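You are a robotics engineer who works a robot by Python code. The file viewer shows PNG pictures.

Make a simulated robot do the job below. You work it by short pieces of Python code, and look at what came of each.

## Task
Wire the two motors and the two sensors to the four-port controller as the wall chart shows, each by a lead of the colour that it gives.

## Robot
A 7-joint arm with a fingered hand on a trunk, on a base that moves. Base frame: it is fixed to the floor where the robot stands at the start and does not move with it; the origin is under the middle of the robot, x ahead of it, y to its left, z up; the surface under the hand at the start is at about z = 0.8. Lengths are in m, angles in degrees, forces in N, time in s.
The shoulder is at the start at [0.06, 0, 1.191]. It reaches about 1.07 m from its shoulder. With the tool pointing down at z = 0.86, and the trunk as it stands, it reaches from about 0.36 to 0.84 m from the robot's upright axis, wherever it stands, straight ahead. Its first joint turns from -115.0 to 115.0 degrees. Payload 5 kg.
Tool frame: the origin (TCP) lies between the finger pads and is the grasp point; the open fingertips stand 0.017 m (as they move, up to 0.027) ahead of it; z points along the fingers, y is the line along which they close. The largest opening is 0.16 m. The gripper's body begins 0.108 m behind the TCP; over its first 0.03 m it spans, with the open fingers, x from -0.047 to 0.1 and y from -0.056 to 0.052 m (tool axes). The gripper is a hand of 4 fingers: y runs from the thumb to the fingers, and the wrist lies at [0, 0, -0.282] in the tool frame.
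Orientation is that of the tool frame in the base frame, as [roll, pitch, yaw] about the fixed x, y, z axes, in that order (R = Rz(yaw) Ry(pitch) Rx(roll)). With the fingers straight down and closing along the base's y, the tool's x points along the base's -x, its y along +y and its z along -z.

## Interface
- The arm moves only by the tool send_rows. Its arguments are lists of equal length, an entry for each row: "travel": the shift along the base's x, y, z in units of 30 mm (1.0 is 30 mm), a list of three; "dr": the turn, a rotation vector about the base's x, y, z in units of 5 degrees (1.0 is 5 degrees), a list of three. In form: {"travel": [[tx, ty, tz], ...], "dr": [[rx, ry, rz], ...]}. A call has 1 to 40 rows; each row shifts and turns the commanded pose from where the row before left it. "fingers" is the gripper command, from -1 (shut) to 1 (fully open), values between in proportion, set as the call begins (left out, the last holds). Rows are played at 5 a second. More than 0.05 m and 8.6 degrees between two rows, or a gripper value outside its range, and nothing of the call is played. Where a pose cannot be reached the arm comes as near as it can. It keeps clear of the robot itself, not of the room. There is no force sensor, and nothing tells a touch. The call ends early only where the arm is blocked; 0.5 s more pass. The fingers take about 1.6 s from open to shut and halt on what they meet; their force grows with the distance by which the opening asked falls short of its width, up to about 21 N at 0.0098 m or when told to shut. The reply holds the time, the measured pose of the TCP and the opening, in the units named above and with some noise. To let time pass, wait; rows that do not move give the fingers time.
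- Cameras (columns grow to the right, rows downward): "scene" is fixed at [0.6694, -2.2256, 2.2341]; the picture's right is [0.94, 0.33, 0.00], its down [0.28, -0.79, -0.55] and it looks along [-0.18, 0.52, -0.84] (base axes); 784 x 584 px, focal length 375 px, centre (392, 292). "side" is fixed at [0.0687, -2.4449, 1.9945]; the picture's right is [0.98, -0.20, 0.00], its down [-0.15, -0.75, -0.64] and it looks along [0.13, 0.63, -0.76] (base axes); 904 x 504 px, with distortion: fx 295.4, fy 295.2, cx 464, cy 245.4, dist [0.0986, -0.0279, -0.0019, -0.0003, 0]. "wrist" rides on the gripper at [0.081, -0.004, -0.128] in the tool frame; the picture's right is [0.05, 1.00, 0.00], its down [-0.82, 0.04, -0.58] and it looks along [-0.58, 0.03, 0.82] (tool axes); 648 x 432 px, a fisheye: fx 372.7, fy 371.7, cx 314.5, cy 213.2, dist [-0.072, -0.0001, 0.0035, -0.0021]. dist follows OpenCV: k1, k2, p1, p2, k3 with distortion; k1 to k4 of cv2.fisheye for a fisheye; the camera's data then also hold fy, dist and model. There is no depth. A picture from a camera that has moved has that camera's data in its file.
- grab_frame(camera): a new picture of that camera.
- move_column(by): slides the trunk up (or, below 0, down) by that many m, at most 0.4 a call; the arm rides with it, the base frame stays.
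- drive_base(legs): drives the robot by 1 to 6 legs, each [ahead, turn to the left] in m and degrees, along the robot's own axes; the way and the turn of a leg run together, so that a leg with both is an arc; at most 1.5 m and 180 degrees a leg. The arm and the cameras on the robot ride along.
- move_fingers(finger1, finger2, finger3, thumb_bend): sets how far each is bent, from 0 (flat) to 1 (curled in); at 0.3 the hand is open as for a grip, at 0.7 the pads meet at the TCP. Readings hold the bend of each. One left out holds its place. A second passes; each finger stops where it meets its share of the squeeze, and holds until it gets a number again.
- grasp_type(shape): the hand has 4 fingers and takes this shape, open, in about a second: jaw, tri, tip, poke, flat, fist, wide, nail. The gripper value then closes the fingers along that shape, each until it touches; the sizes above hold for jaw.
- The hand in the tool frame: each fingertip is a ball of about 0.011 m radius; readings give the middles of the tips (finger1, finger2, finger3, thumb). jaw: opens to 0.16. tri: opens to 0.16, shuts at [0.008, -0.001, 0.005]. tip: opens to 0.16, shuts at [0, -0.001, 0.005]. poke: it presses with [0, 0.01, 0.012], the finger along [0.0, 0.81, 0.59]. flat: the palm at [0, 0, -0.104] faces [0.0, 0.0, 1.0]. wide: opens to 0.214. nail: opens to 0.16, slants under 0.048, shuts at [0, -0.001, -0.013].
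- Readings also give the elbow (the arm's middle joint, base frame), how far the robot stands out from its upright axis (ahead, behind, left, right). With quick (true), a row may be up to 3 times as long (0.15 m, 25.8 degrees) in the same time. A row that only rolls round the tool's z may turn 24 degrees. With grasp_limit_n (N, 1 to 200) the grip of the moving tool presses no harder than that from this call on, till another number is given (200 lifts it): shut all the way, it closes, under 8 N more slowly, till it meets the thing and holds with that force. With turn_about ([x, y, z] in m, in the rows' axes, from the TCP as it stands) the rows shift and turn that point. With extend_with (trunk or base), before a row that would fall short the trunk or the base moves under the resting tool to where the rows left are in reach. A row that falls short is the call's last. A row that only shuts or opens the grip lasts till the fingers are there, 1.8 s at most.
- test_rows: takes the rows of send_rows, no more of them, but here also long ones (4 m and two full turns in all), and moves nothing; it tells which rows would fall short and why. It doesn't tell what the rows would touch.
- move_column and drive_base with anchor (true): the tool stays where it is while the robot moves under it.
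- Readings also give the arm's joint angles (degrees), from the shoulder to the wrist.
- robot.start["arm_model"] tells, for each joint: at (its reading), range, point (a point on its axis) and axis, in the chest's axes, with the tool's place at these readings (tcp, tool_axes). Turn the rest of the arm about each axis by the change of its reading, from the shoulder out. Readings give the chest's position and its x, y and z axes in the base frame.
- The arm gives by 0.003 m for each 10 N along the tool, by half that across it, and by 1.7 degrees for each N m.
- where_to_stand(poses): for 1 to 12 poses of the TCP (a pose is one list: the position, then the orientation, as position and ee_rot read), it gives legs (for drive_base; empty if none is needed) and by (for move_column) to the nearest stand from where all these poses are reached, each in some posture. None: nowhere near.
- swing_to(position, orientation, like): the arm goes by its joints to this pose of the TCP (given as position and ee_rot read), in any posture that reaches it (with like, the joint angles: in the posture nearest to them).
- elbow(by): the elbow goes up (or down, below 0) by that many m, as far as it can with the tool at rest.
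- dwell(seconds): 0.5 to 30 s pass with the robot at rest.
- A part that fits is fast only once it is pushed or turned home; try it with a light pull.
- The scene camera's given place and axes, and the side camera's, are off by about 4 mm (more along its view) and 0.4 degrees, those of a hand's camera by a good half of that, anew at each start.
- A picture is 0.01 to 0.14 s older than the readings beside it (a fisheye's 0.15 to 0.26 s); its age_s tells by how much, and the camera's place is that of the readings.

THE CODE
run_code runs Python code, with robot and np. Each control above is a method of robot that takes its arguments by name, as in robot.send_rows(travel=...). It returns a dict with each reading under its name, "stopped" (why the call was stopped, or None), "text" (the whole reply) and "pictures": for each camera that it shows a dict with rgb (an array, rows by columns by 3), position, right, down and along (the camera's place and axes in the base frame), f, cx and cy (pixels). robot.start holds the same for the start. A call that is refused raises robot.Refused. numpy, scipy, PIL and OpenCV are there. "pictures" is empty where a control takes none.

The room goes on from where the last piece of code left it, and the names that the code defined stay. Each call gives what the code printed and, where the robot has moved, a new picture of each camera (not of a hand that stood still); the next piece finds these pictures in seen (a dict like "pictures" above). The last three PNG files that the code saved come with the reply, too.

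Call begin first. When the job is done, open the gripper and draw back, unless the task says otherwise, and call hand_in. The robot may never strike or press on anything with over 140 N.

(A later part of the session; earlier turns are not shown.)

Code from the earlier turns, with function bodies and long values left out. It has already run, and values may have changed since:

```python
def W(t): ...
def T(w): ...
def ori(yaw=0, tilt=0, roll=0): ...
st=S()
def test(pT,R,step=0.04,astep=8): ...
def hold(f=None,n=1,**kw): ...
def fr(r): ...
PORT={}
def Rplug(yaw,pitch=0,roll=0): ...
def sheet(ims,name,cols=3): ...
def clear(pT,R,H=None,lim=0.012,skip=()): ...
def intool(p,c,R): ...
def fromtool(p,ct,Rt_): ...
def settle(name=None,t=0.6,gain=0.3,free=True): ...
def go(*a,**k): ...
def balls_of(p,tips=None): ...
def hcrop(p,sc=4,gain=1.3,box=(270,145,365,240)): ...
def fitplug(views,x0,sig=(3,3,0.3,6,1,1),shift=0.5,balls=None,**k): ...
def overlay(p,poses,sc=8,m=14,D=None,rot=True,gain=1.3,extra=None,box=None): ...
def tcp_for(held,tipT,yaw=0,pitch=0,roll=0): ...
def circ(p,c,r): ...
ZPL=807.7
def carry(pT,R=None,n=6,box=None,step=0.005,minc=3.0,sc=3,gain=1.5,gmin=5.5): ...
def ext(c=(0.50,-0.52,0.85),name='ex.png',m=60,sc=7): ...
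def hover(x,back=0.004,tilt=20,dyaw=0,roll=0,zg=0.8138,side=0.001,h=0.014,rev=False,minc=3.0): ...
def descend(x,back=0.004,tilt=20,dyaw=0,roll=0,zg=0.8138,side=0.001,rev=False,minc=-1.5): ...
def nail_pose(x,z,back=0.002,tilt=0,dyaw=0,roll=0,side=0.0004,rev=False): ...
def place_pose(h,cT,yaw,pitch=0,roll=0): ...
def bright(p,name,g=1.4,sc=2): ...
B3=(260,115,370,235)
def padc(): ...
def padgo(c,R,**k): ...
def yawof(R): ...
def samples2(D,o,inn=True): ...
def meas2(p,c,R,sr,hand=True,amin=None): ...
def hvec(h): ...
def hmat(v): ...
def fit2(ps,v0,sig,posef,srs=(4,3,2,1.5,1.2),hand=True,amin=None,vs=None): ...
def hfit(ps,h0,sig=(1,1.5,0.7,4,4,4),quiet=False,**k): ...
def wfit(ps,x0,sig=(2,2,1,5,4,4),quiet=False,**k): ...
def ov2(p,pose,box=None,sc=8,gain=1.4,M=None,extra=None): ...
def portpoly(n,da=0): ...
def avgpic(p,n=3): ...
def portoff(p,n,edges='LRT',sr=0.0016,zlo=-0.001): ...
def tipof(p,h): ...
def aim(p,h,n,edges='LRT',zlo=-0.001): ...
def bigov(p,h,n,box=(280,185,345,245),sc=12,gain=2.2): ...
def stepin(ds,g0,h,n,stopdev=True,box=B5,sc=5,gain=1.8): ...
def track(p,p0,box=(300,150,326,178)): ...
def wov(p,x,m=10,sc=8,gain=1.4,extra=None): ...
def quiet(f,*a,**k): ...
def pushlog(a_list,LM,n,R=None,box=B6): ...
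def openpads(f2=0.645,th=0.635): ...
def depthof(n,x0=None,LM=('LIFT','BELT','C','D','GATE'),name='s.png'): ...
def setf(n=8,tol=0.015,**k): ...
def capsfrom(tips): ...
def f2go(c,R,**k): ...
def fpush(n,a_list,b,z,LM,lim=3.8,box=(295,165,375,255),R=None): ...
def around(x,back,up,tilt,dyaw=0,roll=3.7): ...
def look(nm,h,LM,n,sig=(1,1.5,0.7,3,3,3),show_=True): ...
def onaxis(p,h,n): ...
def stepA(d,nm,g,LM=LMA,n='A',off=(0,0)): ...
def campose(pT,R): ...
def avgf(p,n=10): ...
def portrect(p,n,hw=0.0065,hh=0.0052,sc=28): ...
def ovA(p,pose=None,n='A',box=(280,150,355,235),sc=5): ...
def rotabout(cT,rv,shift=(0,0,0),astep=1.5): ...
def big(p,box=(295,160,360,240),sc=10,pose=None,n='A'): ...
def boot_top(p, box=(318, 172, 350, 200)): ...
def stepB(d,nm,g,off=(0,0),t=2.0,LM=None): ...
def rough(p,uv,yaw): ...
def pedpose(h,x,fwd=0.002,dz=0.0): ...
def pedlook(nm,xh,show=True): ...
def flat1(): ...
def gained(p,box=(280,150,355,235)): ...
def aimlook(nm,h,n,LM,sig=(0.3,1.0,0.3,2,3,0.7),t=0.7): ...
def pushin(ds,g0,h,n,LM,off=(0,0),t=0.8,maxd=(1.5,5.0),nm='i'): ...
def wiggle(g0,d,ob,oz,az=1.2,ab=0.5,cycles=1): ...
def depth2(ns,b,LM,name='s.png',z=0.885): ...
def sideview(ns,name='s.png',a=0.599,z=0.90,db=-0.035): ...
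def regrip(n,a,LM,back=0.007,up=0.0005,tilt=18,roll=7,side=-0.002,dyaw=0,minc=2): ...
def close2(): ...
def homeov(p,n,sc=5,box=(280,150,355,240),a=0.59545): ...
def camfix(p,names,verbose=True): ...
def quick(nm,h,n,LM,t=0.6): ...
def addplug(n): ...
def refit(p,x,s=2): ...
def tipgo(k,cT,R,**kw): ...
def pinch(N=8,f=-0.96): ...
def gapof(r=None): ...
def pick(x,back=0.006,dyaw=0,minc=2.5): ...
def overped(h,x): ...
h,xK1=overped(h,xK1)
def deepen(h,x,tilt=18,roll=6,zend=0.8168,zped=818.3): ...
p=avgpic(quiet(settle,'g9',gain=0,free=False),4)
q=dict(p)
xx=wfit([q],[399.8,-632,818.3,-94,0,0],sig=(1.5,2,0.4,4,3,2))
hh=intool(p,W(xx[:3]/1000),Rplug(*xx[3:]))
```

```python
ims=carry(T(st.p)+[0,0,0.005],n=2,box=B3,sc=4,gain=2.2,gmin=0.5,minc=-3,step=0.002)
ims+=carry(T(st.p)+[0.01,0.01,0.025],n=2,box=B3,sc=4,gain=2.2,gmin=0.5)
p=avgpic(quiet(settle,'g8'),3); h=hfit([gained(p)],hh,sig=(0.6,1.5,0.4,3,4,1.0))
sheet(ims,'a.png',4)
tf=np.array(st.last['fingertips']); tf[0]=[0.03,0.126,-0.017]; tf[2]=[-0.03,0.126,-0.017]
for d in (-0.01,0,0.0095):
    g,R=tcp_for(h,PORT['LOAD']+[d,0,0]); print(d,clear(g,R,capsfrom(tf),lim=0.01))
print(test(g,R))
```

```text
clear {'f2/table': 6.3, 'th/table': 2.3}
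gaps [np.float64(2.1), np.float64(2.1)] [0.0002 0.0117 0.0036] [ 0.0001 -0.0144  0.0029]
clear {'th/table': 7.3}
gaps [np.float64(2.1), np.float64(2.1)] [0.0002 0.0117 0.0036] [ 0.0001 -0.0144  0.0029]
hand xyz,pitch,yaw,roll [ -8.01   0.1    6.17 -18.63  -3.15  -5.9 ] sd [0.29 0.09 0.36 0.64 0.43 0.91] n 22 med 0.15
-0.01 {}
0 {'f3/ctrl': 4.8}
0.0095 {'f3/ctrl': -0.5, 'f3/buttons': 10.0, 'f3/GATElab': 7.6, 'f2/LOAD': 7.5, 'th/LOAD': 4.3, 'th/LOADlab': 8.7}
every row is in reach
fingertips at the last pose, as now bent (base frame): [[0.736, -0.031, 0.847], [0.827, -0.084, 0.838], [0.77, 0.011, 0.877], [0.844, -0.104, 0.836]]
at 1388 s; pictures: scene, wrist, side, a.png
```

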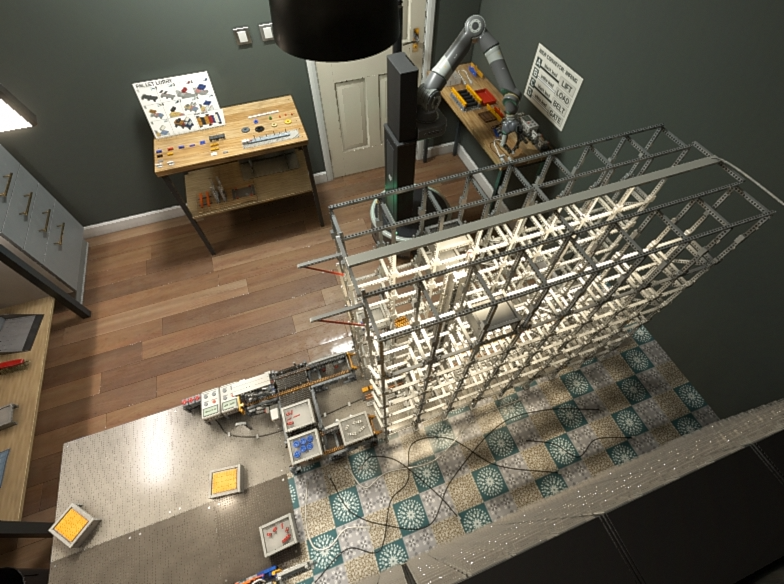

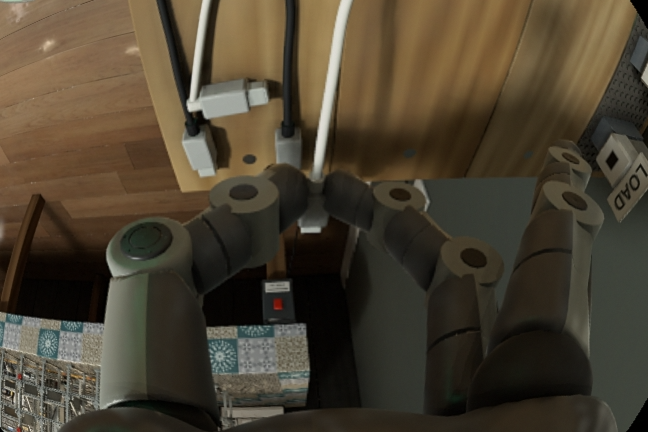

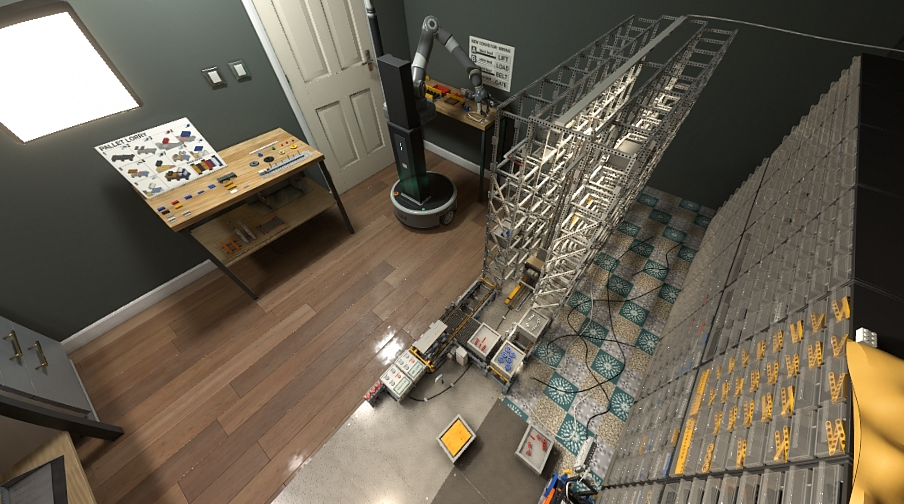

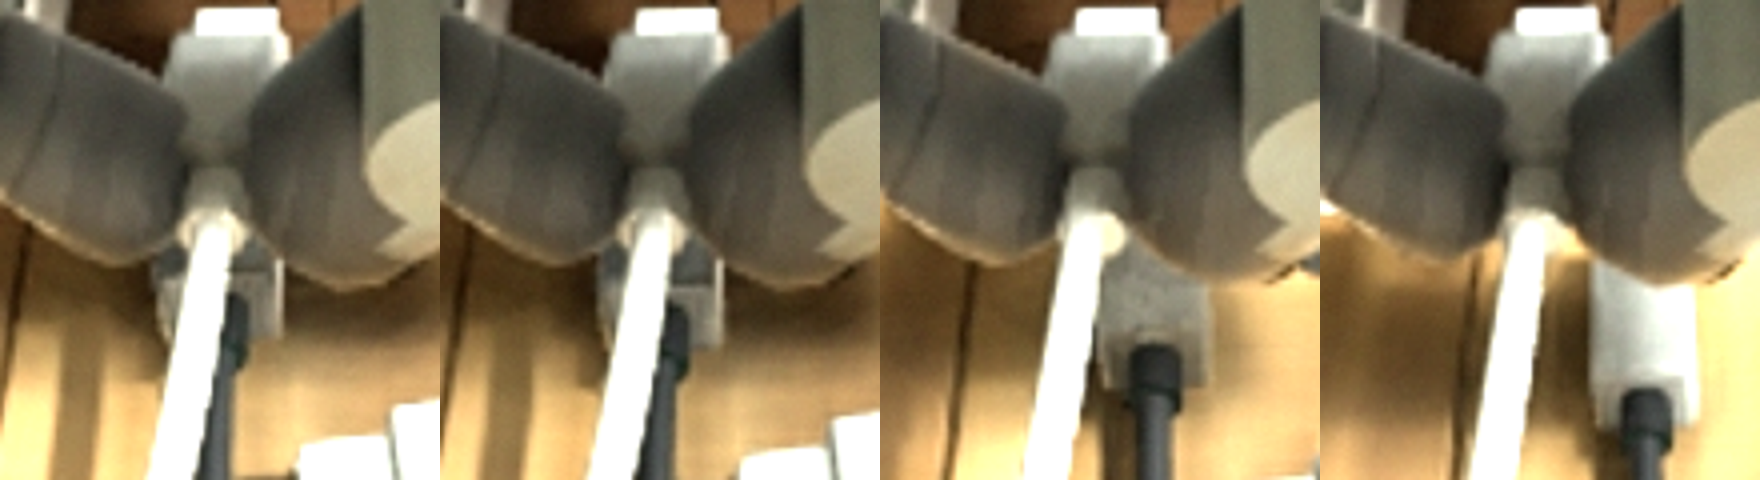

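```python
Hf=capsfrom(tf)
for yaw in (0,3,6,9):
    for dep in (0.0,0.0035,0.006,0.0095):
        g,R=tcp_for(h,PORT['B']+[dep,0,0],yaw=yaw); print(yaw,dep,clear(g,R,Hf,lim=0.005))
print('diagonal regrip at B')
to=tf.copy(); to[1]=[0,0.0165,0.005]; to[3]=[0,-0.0135,0.0025]; Ho=capsfrom(to)
for rl in (25,35,40,45,50):
    for a in (590.5,596.5):
        c,Rh=around(np.array([a,PORT['B'][1]*1000,PORT['B'][2]*1000,0,0,0]),0.007,0,18,roll=rl); c[1]=PORT['B'][1]
        g=c-T(Rh@np.array([0,0.0015,0.0038])); print(rl,a,clear(g,Rh,Ho,lim=0.008))
```

```text
0 0.0 {'f3/LIFTlab': 1.9, 'f2/plA': -1.2, 'f2/btA': -1.6}
0 0.0035 {'f3/LIFTlab': -1.5, 'f2/plA': -4.0, 'f2/btA': -2.1}
0 0.006 {'f3/LIFTlab': -3.9, 'f2/plA': -5.4, 'f2/btA': -2.1}
0 0.0095 {'th/ctrl': 4.3, 'f3/LIFTlab': -7.0, 'f3/LIFTbody': 5.0, 'f2/plA': -6.3, 'f2/btA': -2.1}
3 0.0 {'f2/plA': 0.3, 'f2/btA': -0.1}
3 0.0035 {'f3/LIFTlab': 4.8, 'f2/plA': -2.3, 'f2/btA': -0.8}
3 0.006 {'f3/LIFTlab': 2.3, 'f2/plA': -3.9, 'f2/btA': -0.9}
3 0.0095 {'th/ctrl': 3.5, 'f3/LIFTlab': -1.1, 'f2/plA': -5.1, 'f2/btA': -0.9}
6 0.0 {'f2/plA': 1.8, 'f2/btA': 1.5}
6 0.0035 {'f2/plA': -0.7, 'f2/btA': 0.6}
6 0.006 {'f2/plA': -2.3, 'f2/btA': 0.4}
6 0.0095 {'th/ctrl': 2.6, 'f2/plA': -3.6, 'f2/btA': 0.4}
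9 0.0 {'f2/plA': 3.4, 'f2/btA': 3.2}
9 0.0035 {'f2/plA': 0.9, 'f2/btA': 2.1}
9 0.006 {'f2/plA': -0.6, 'f2/btA': 1.7}
9 0.0095 {'th/ctrl': 1.6, 'f2/plA': -2.0, 'f2/btA': 1.7}
diagonal regrip at B
25 590.5 {'f2/plA': -4.3, 'f2/btA': -0.2}
25 596.5 {'f2/ctrl': 5.4, 'th/ctrl': 4.2, 'f2/plA': -4.4, 'f2/btA': 0.8}
35 590.5 {'f2/plA': -2.3, 'f2/btA': 1.8}
35 596.5 {'f2/ctrl': 5.4, 'th/ctrl': 4.2, 'f2/plA': -2.3, 'f2/btA': 2.8}
40 590.5 {'f2/plA': -1.3, 'f2/btA': 2.9}
40 596.5 {'f2/ctrl': 5.4, 'th/ctrl': 4.2, 'f2/plA': -1.3, 'f2/btA': 3.9}
45 590.5 {'f2/plA': -0.1, 'f2/btA': 4.1}
45 596.5 {'f2/ctrl': 5.4, 'th/ctrl': 4.2, 'f2/plA': -0.2, 'f2/btA': 5.0}
50 590.5 {'f2/plA': 1.1, 'f2/btA': 5.3}
50 596.5 {'f2/ctrl': 5.4, 'th/ctrl': 4.2, 'f2/plA': 1.1, 'f2/btA': 6.2}
at 1388 s; pictures: none, as the robot has not moved
```

```python
ims=carry([0.455,-0.58,0.85],ori(-60,18,6),n=2,box=B3,sc=4,gain=2.0,gmin=0.5)
r=hold(None,1,grasp_limit_n=200); fr(r); flat1()
p=avgpic(quiet(settle,'g8'),3); h=hfit([gained(p)],h,sig=(0.6,1.5,0.3,3,4,0.7)); ims.append(ov2(gained(p),fromtool(p,*h),box=B3,sc=4,gain=1.0))
sheet(ims,'b.png',4)
```

```text
gaps [np.float64(2.1), np.float64(2.1)] [0.0002 0.0117 0.0036] [ 0.0001 -0.0144  0.0029]
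w 0.1207 bend [0.07, 0.7, 0.0, 0.68] tips [[0.0294, 0.1179, -0.009], [0.0002, 0.0117, 0.0036], [-0.0306, 0.1257, -0.0151], [0.0001, -0.0144, 0.0029]] None
w 0.1247 bend [0.03, 0.7, 0.0, 0.68] tips [[0.0302, 0.1221, -0.0129], [0.0002, 0.0117, 0.0036], [-0.0306, 0.1257, -0.0151], [0.0001, -0.0144, 0.0029]] None
hand xyz,pitch,yaw,roll [ -7.75  -0.28   6.22 -17.84  -2.01  -5.85] sd [0.23 0.18 0.28 0.47 0.88 0.68] n 16 med 0.15
at 1399 s; pictures: scene, wrist, side, b.png
```

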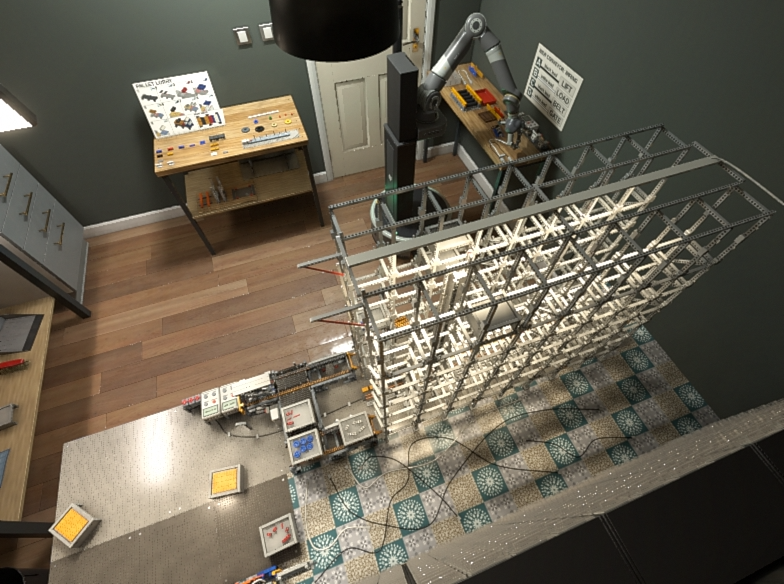

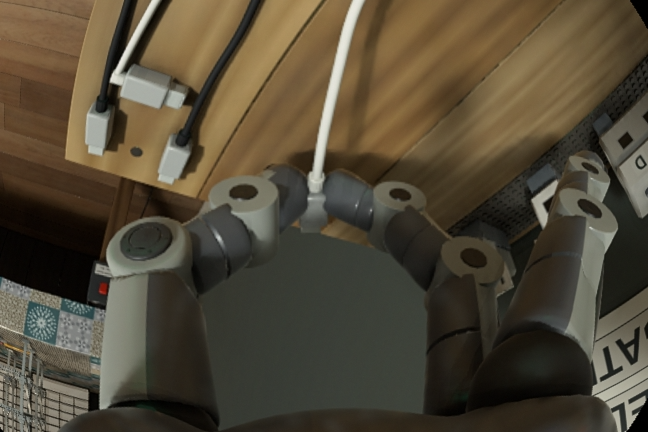

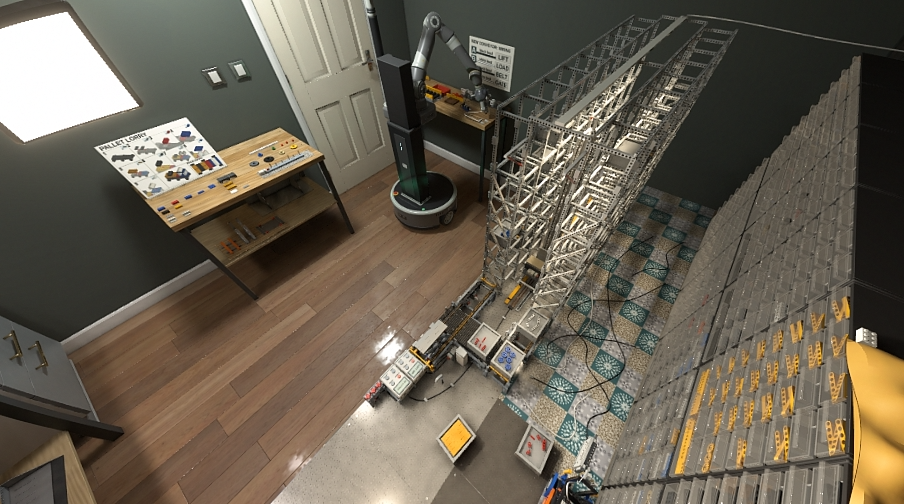

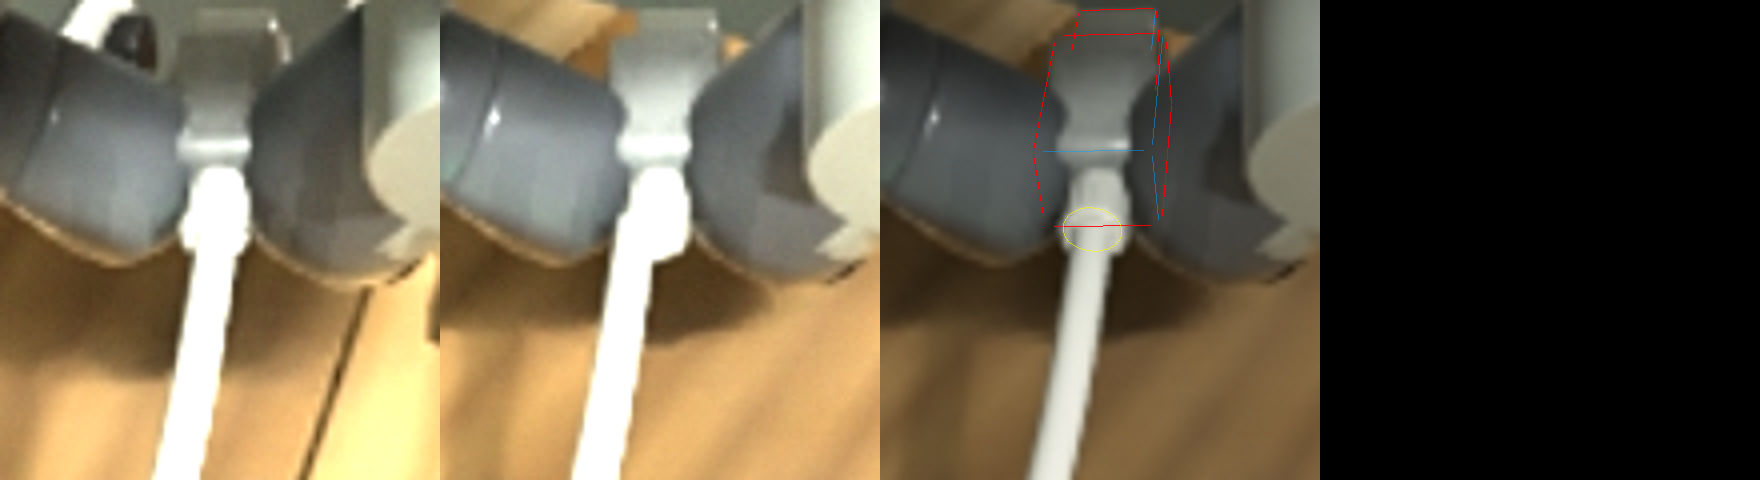

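```python
def present(h,n,LM,yaw=0,via=(),gmin=0.5,d0=-0.012,roll=0):
    g,R=tcp_for(h,PORT[n]+[d0,0,0],yaw=yaw,roll=roll); ims=[]
    for pT,Rv in via: ims+=carry(pT,Rv if Rv is not None else R,n=2,box=B3,gain=2.0,gmin=gmin,step=0.008); assert carry.ok
    ims+=carry(g+[-0.006,0,0.04],R,n=2,box=B3,gain=2.0,gmin=gmin,step=0.008); assert carry.ok
    ims+=carry(g,R,n=2,box=B3,gain=2.0,gmin=gmin,minc=2); assert carry.ok
    p,h1,tip=aimlook('l0',h,n,LM,sig=(0.3,1.0,0.2,2,3,0.7)); sheet(ims[-5:]+[aimlook.im.resize((330,396))],'a.png',6); return p,h1,tip
LMB=('C','D','GATE','BELT','B')
p,h1,tip=present(h,'B',LMB,yaw=7,via=[([0.50,-0.52,0.895],ori(-25,18,6))])
ext((0.48,-0.48,0.83))
```

```text
gaps [np.float64(2.1), np.float64(2.1)] [0.0002 0.0117 0.0036] [ 0.0001 -0.0144  0.0029]
gaps [np.float64(2.1), np.float64(2.1)] [0.0002 0.0117 0.0036] [ 0.0001 -0.0144  0.0029]
gaps [np.float64(2.1), np.float64(2.1)] [0.0002 0.0117 0.0036] [ 0.0001 -0.0144  0.0029]
l0 true-cmd [-0.14 -0.36  0.13] h [ -7.9   0.2   6.2 -17.8  -3.   -6.1] tip [-12.09  -0.04   0.25] ypr [ 6.3 -0.1 -0.2] port {'L': (-0.05, 140), 'R': (0.05, 152), 'T': (0.01, 171)}
at 1411 s; pictures: scene, wrist, side, a.png, ex.png
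```

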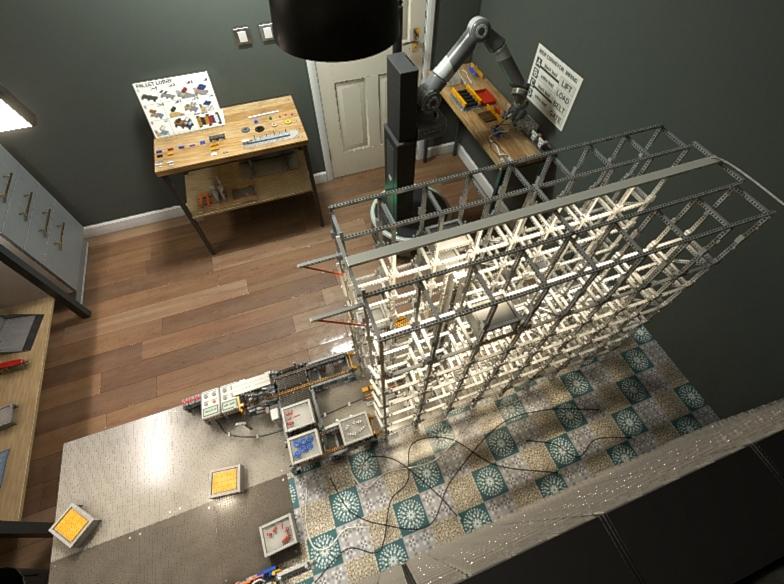

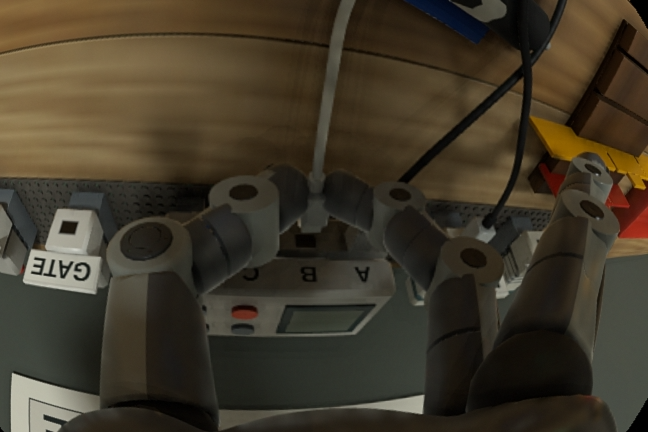

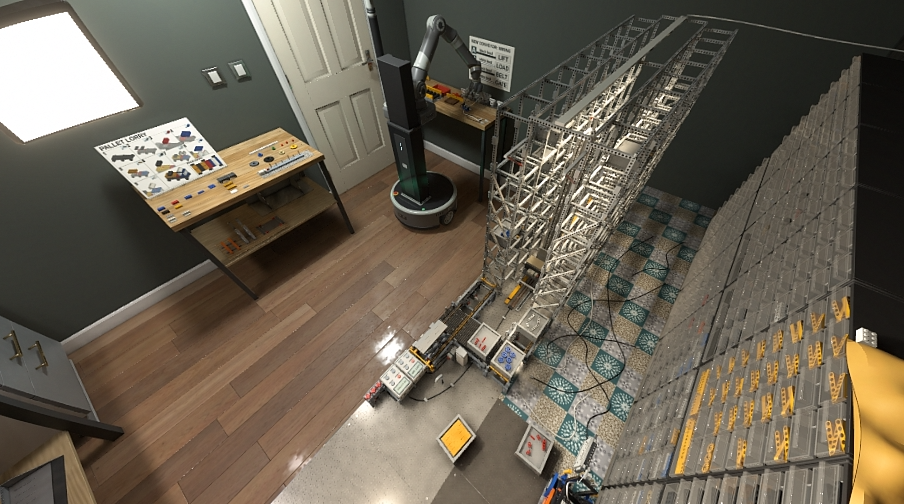

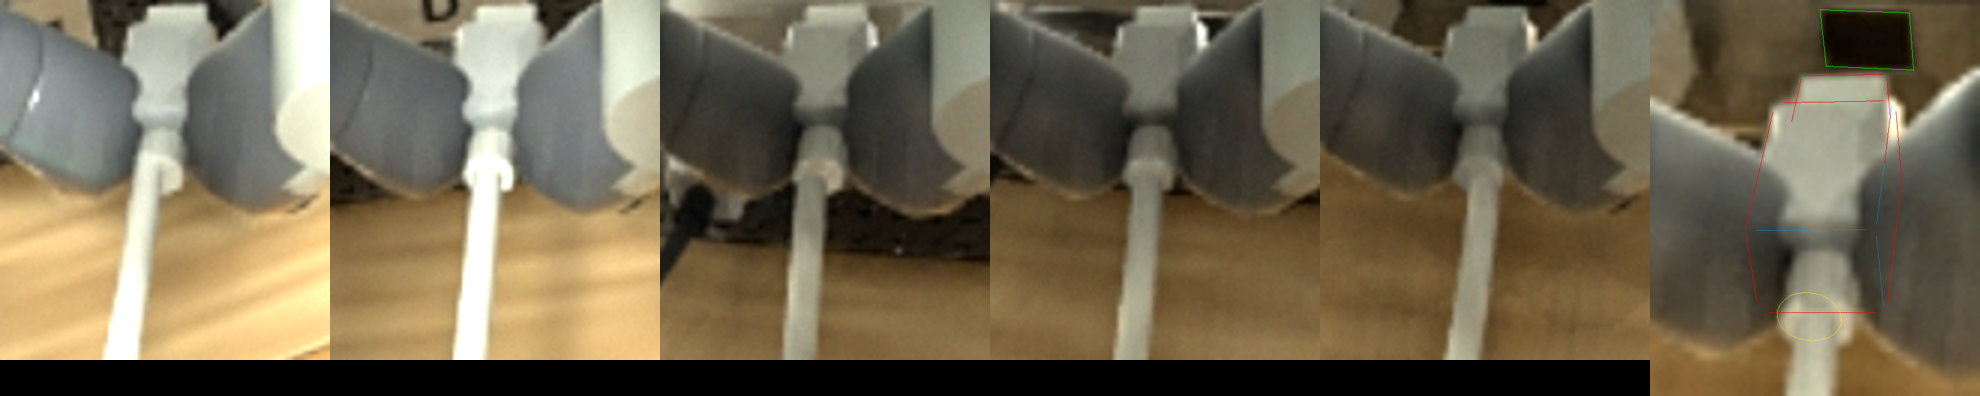

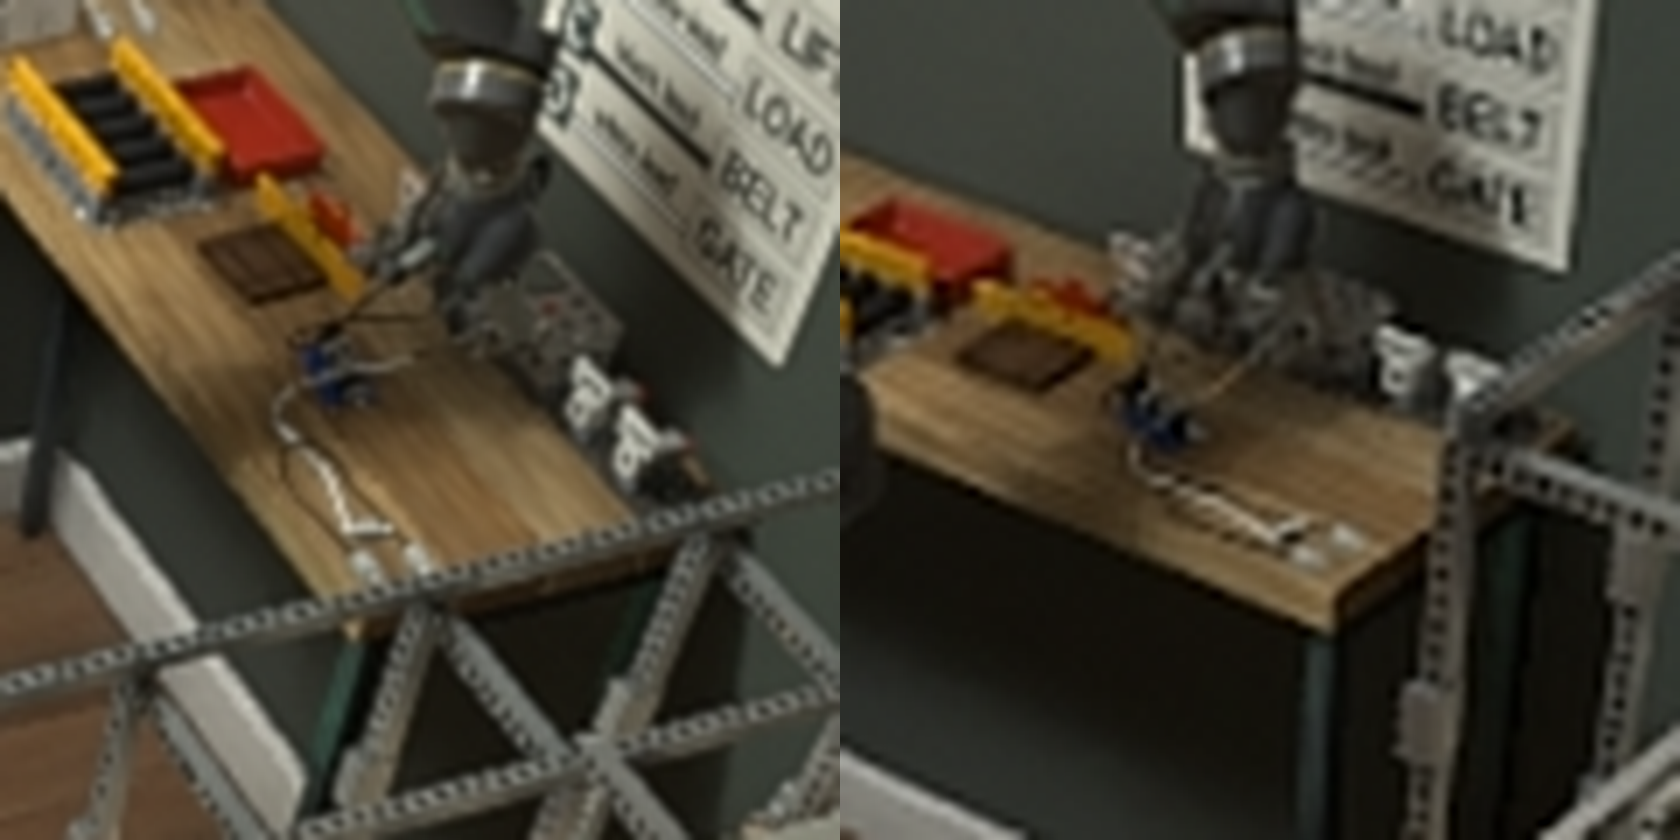

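```python
def approach(h,n,LM,tip,ds=(-4,-1.2),b0=0.0,name='b.png'):
    ims=[]
    for d in ds:
        go(T(st.p)+(np.array([d,b0,0.1])-tip)/1000,step=0.002 if d<-2 else 0.001)
        p,h1,tip=aimlook('l%g'%d,h,n,LM,sig=(0.3,1.0,0.2,2,2,0.5)); ims.append(aimlook.im)
    sheet(ims,name,2); return p,h1,tip
h=h1; LMB=('C','D','GATE','BELT','LOAD')
p,h1,tip=approach(h,'B',LMB,tip)
```

```text
l-4 true-cmd [-1.12 -0.28  0.01] h [ -7.9   0.4   6.2 -18.4  -3.6  -6. ] tip [-4.98  0.03 -0.24] ypr [ 5.7 -0.8 -0.2] port {'L': (-0.45, 80), 'R': (-0.18, 98), 'T': (-0.17, 67)}
l-1.2 true-cmd [-0.61 -0.58 -0.15] h [ -7.9   0.3   6.2 -18.2  -2.9  -6.1] tip [-0.7  -0.19  0.06] ypr [ 6.4 -0.4 -0.2] port {'L': (1.11, 3), 'R': (0.9, 46), 'T': (0.09, 34)}
at 1415 s; pictures: scene, wrist, side, b.png
```

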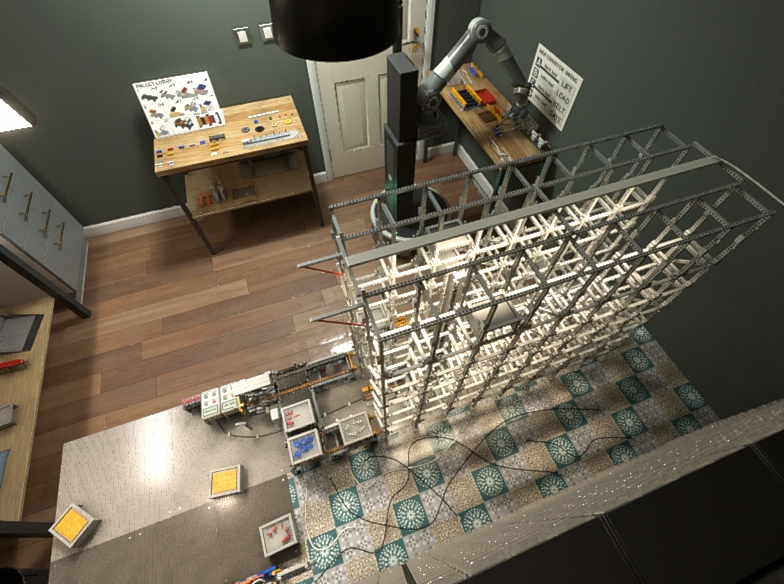

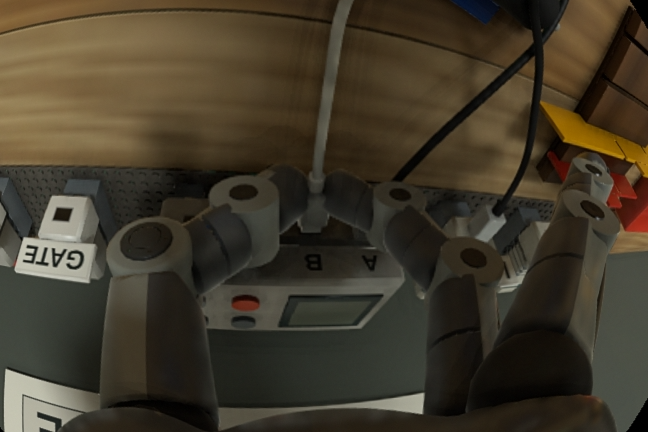

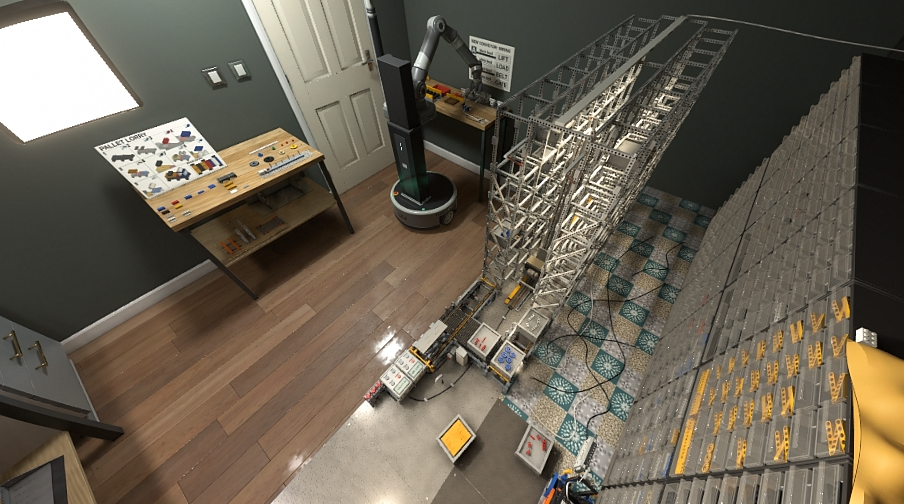

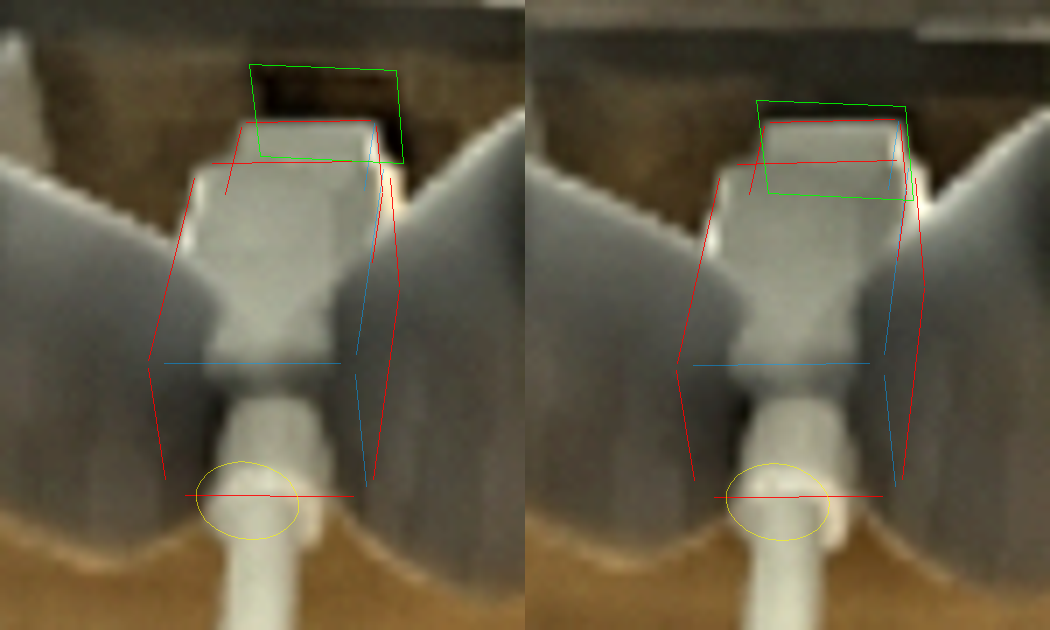

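```python
gB=T(st.p)+(np.array([0,0.0,0.15])-tip)/1000
def pushq(ds,g0,h,n,LM,off=(0,0),t=0.8,nm='i',wig=0):
    ims=[]
    for d in ds:
        if wig: wiggle(g0,d,off[0],off[1],az=wig,ab=0.4)
        else: go(g0+np.array([d,off[0],off[1]])/1000,step=0.001)
        p=quick('%s%g'%(nm,d),h,n,LM,t=t); ims.append(ov2(gained(p),fromtool(p,*h),box=(280,160,355,250),sc=5,gain=1.0,extra=[portpoly(n)]))
    pushq.p=p; return ims
ims=pushq((1,2.2,3.4,4.4,5.4),gB,h,'B',LMB); sheet(ims,'c.png',5)
```

```text
i1 true-cmd [-1.5  0.2  0. ] dev [-0.9  0.6  0.4] tip [0.2 0.6 0.5] [0.0108 0.004 ] [-0.0144  0.0029] ['GATE']
i2.2 true-cmd [-0.8 -1.  -0.5] dev [-1.2 -0.8 -1.3] tip [ 2.1 -0.5 -0.1] [0.0108 0.004 ] [-0.0144  0.0029] ['GATE']
i3.4 true-cmd [-1.6 -1.3 -0. ] dev [-1.6 -1.3 -0. ] tip [ 2.4 -0.8  0.4] [0.0108 0.004 ] [-0.0144  0.0029] ['GATE']
i4.4 true-cmd [-2.2 -1.6  0.3] dev [-2.2 -1.5  0.3] tip [ 2.8 -1.   0.7] [0.0108 0.004 ] [-0.0144  0.0029] ['GATE']
i5.4 true-cmd [-3.1 -1.1 -0. ] dev [-2.7 -0.4 -0.1] tip [ 2.9 -0.6  0.4] [0.0108 0.004 ] [-0.0144  0.0029] ['GATE']
at 1422 s; pictures: scene, wrist, side, c.png
```

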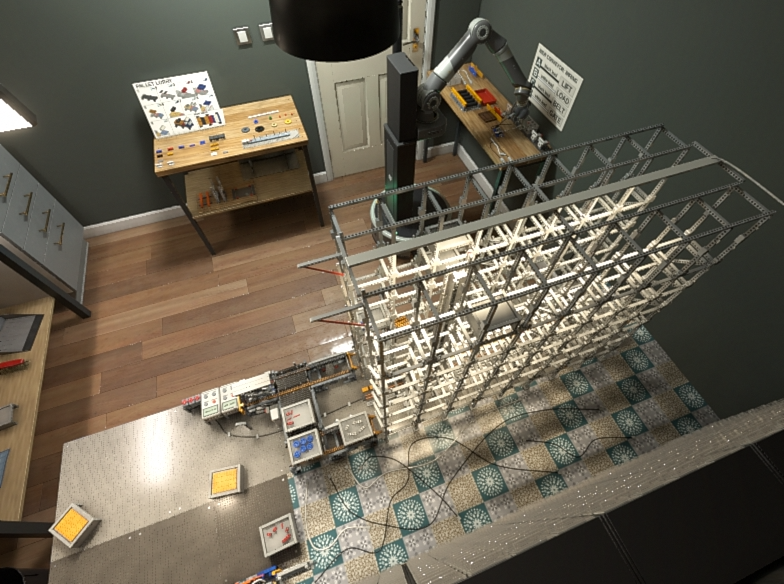

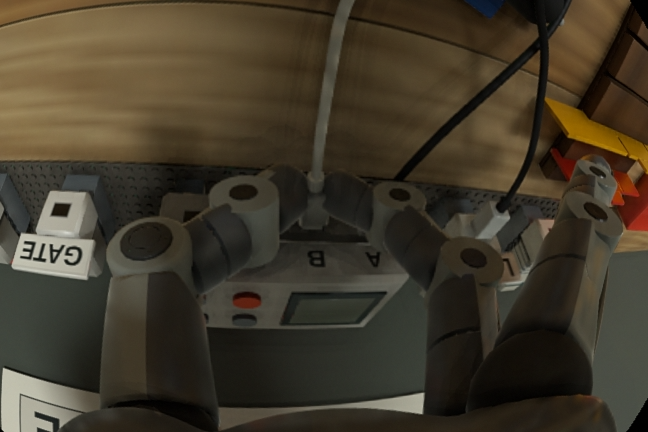

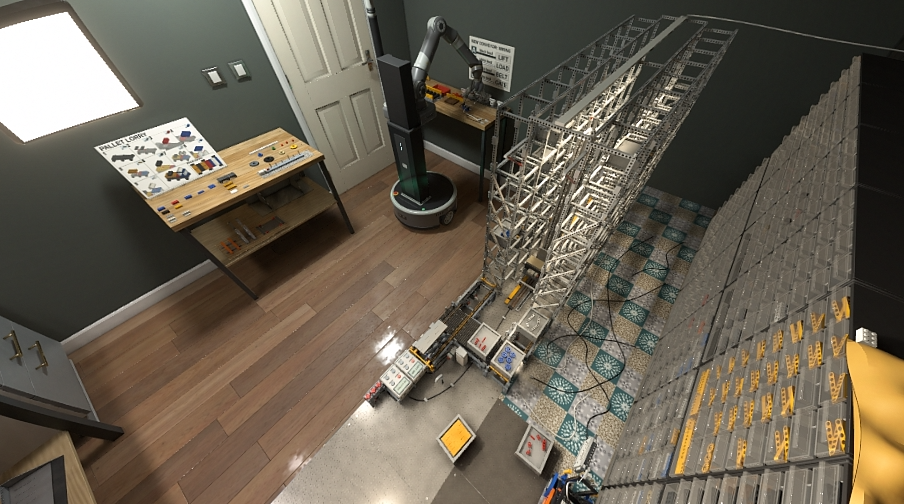

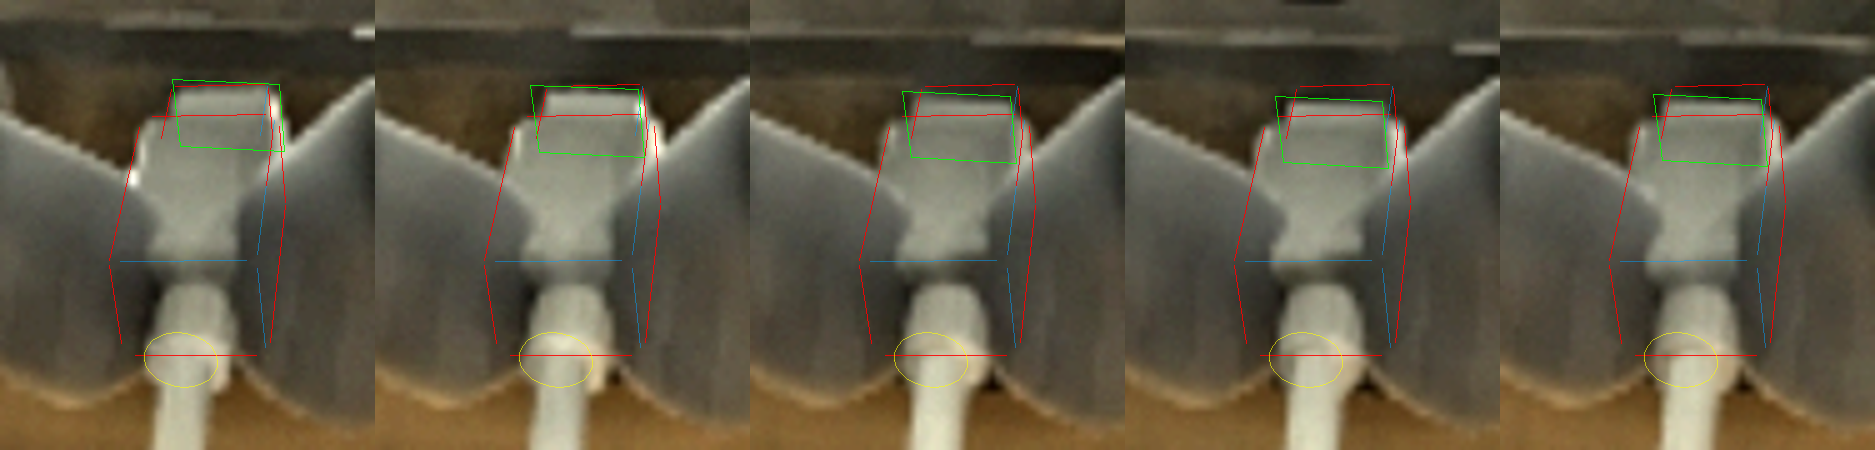

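```python
ims=pushq((5.4,),gB,h,'B',LMB,off=(1.3,0),wig=1.0,nm='j'); ims+=pushq((5.8,),gB,h,'B',LMB,off=(2.5,0),wig=1.0,nm='j'); ims+=pushq((6.4,),gB,h,'B',LMB,off=(3.2,0),wig=1.0,nm='j')
sheet(ims,'a.png',5)
```

```text
j5.4 true-cmd [-2.3 -2.1  0.3] dev [-1.7 -0.9  0.1] tip [ 3.7 -0.3  0.8] [0.0108 0.004 ] [-0.0144  0.0029] ['GATE']
j5.8 true-cmd [-2.8 -2.5 -0.3] dev [-2.4 -2.4  0.1] tip [3.6 0.5 0.2] [0.0108 0.004 ] [-0.0144  0.0029] ['GATE']
j6.4 true-cmd [-3.3 -2.6  0.4] dev [-2.5 -2.1  1. ] tip [3.7 1.2 0.8] [0.0103 0.0044] [-0.0156  0.0033] ['GATE']
at 1432 s; pictures: scene, wrist, side, a.png
```

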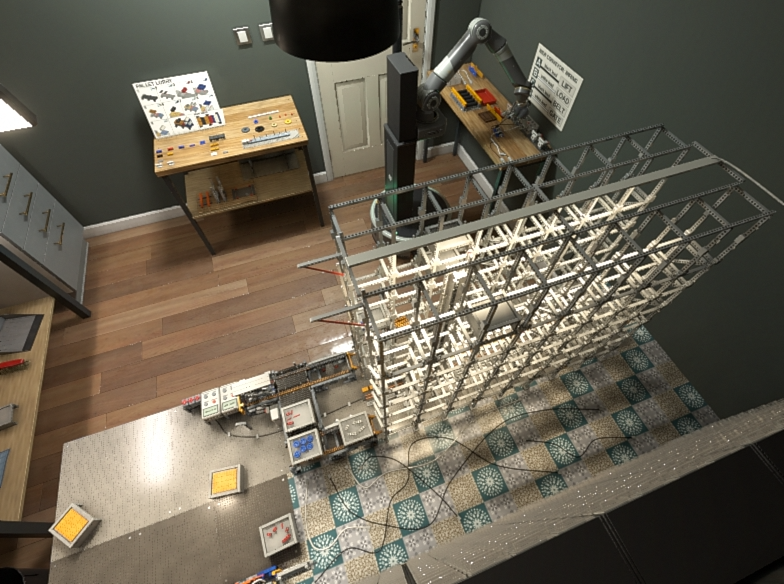

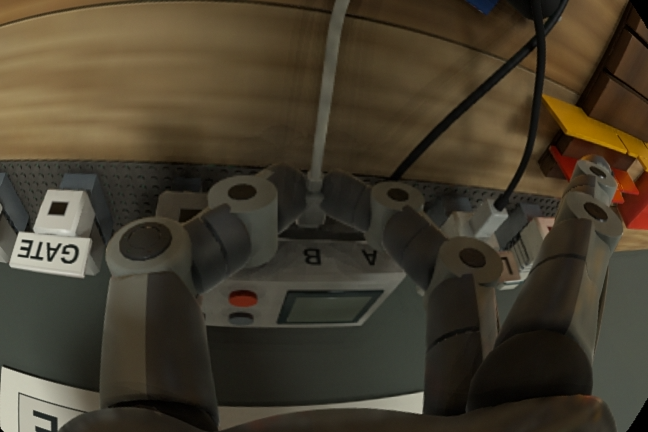

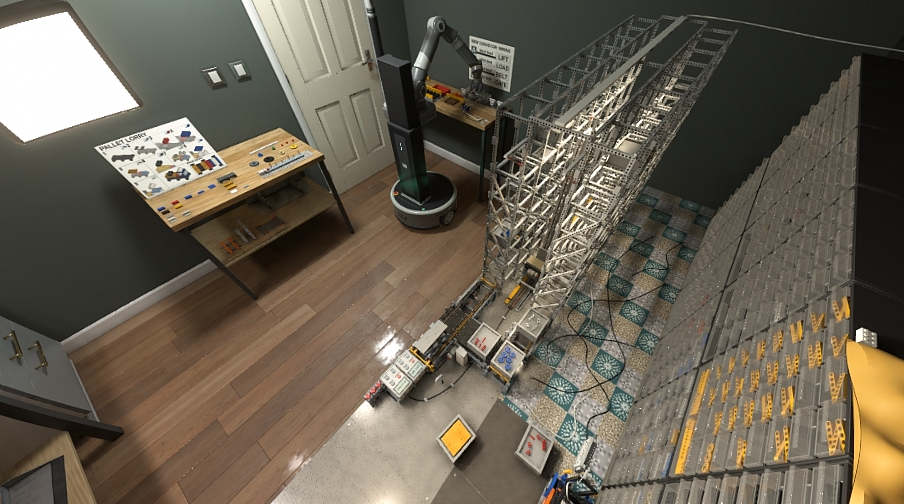

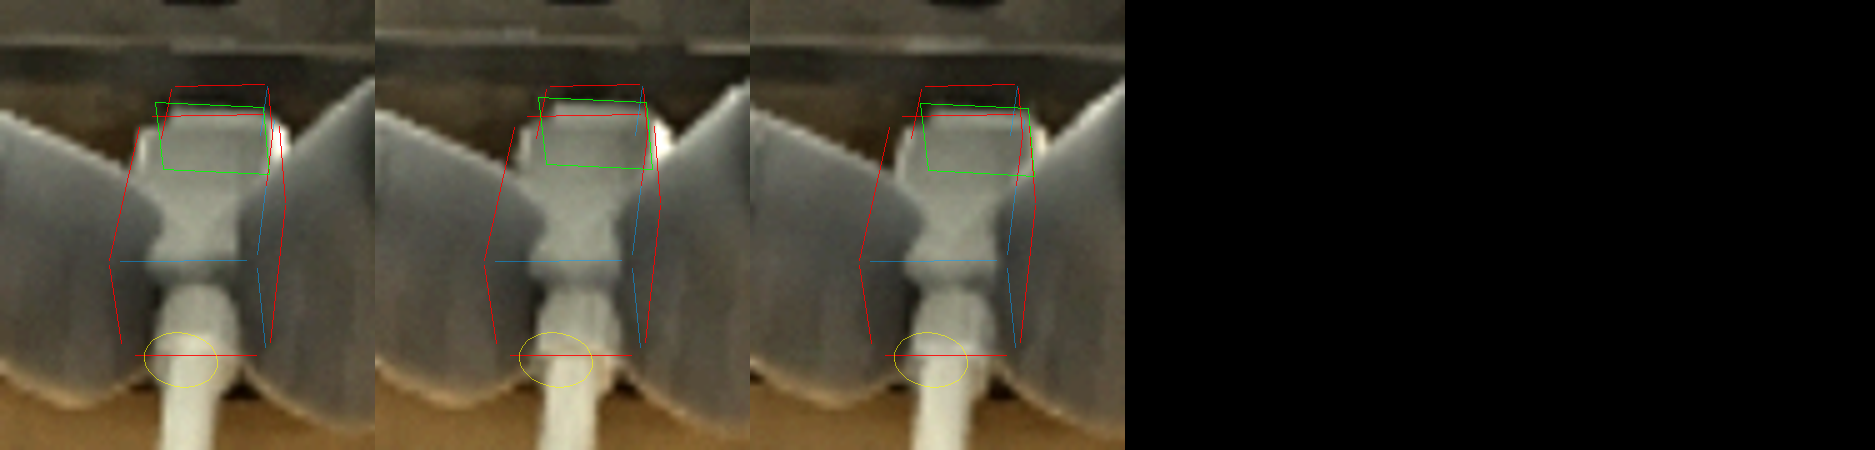

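```python
ims=pushq((5.0,),gB,h,'B',LMB,off=(0.6,0),nm='k'); ims+=pushq((3.4,),gB,h,'B',LMB,off=(-0.2,0),nm='k'); ims+=pushq((2.2,),gB,h,'B',LMB,off=(-0.4,0),nm='k')
sheet(ims,'b.png',5)
```

```text
k5 true-cmd [-2.  -0.6  0.5] dev [-1.4  0.4  0.4] tip [3.7 0.6 1. ] [0.0114 0.0038] [-0.0147  0.0033] ['GATE']
k3.4 true-cmd [-1.1 -0.5 -0.8] dev [-1.  -0.2 -0.9] tip [ 2.9 -0.2 -0.4] [0.0114 0.0038] [-0.0147  0.0033] ['GATE']
k2.2 true-cmd [-1.6 -0.3 -0.4] dev [-1.4 -0.  -0.5] tip [ 1.2 -0.3 -0. ] [0.0114 0.0038] [-0.0147  0.0033] ['GATE']
at 1436 s; pictures: scene, wrist, side, b.png
```

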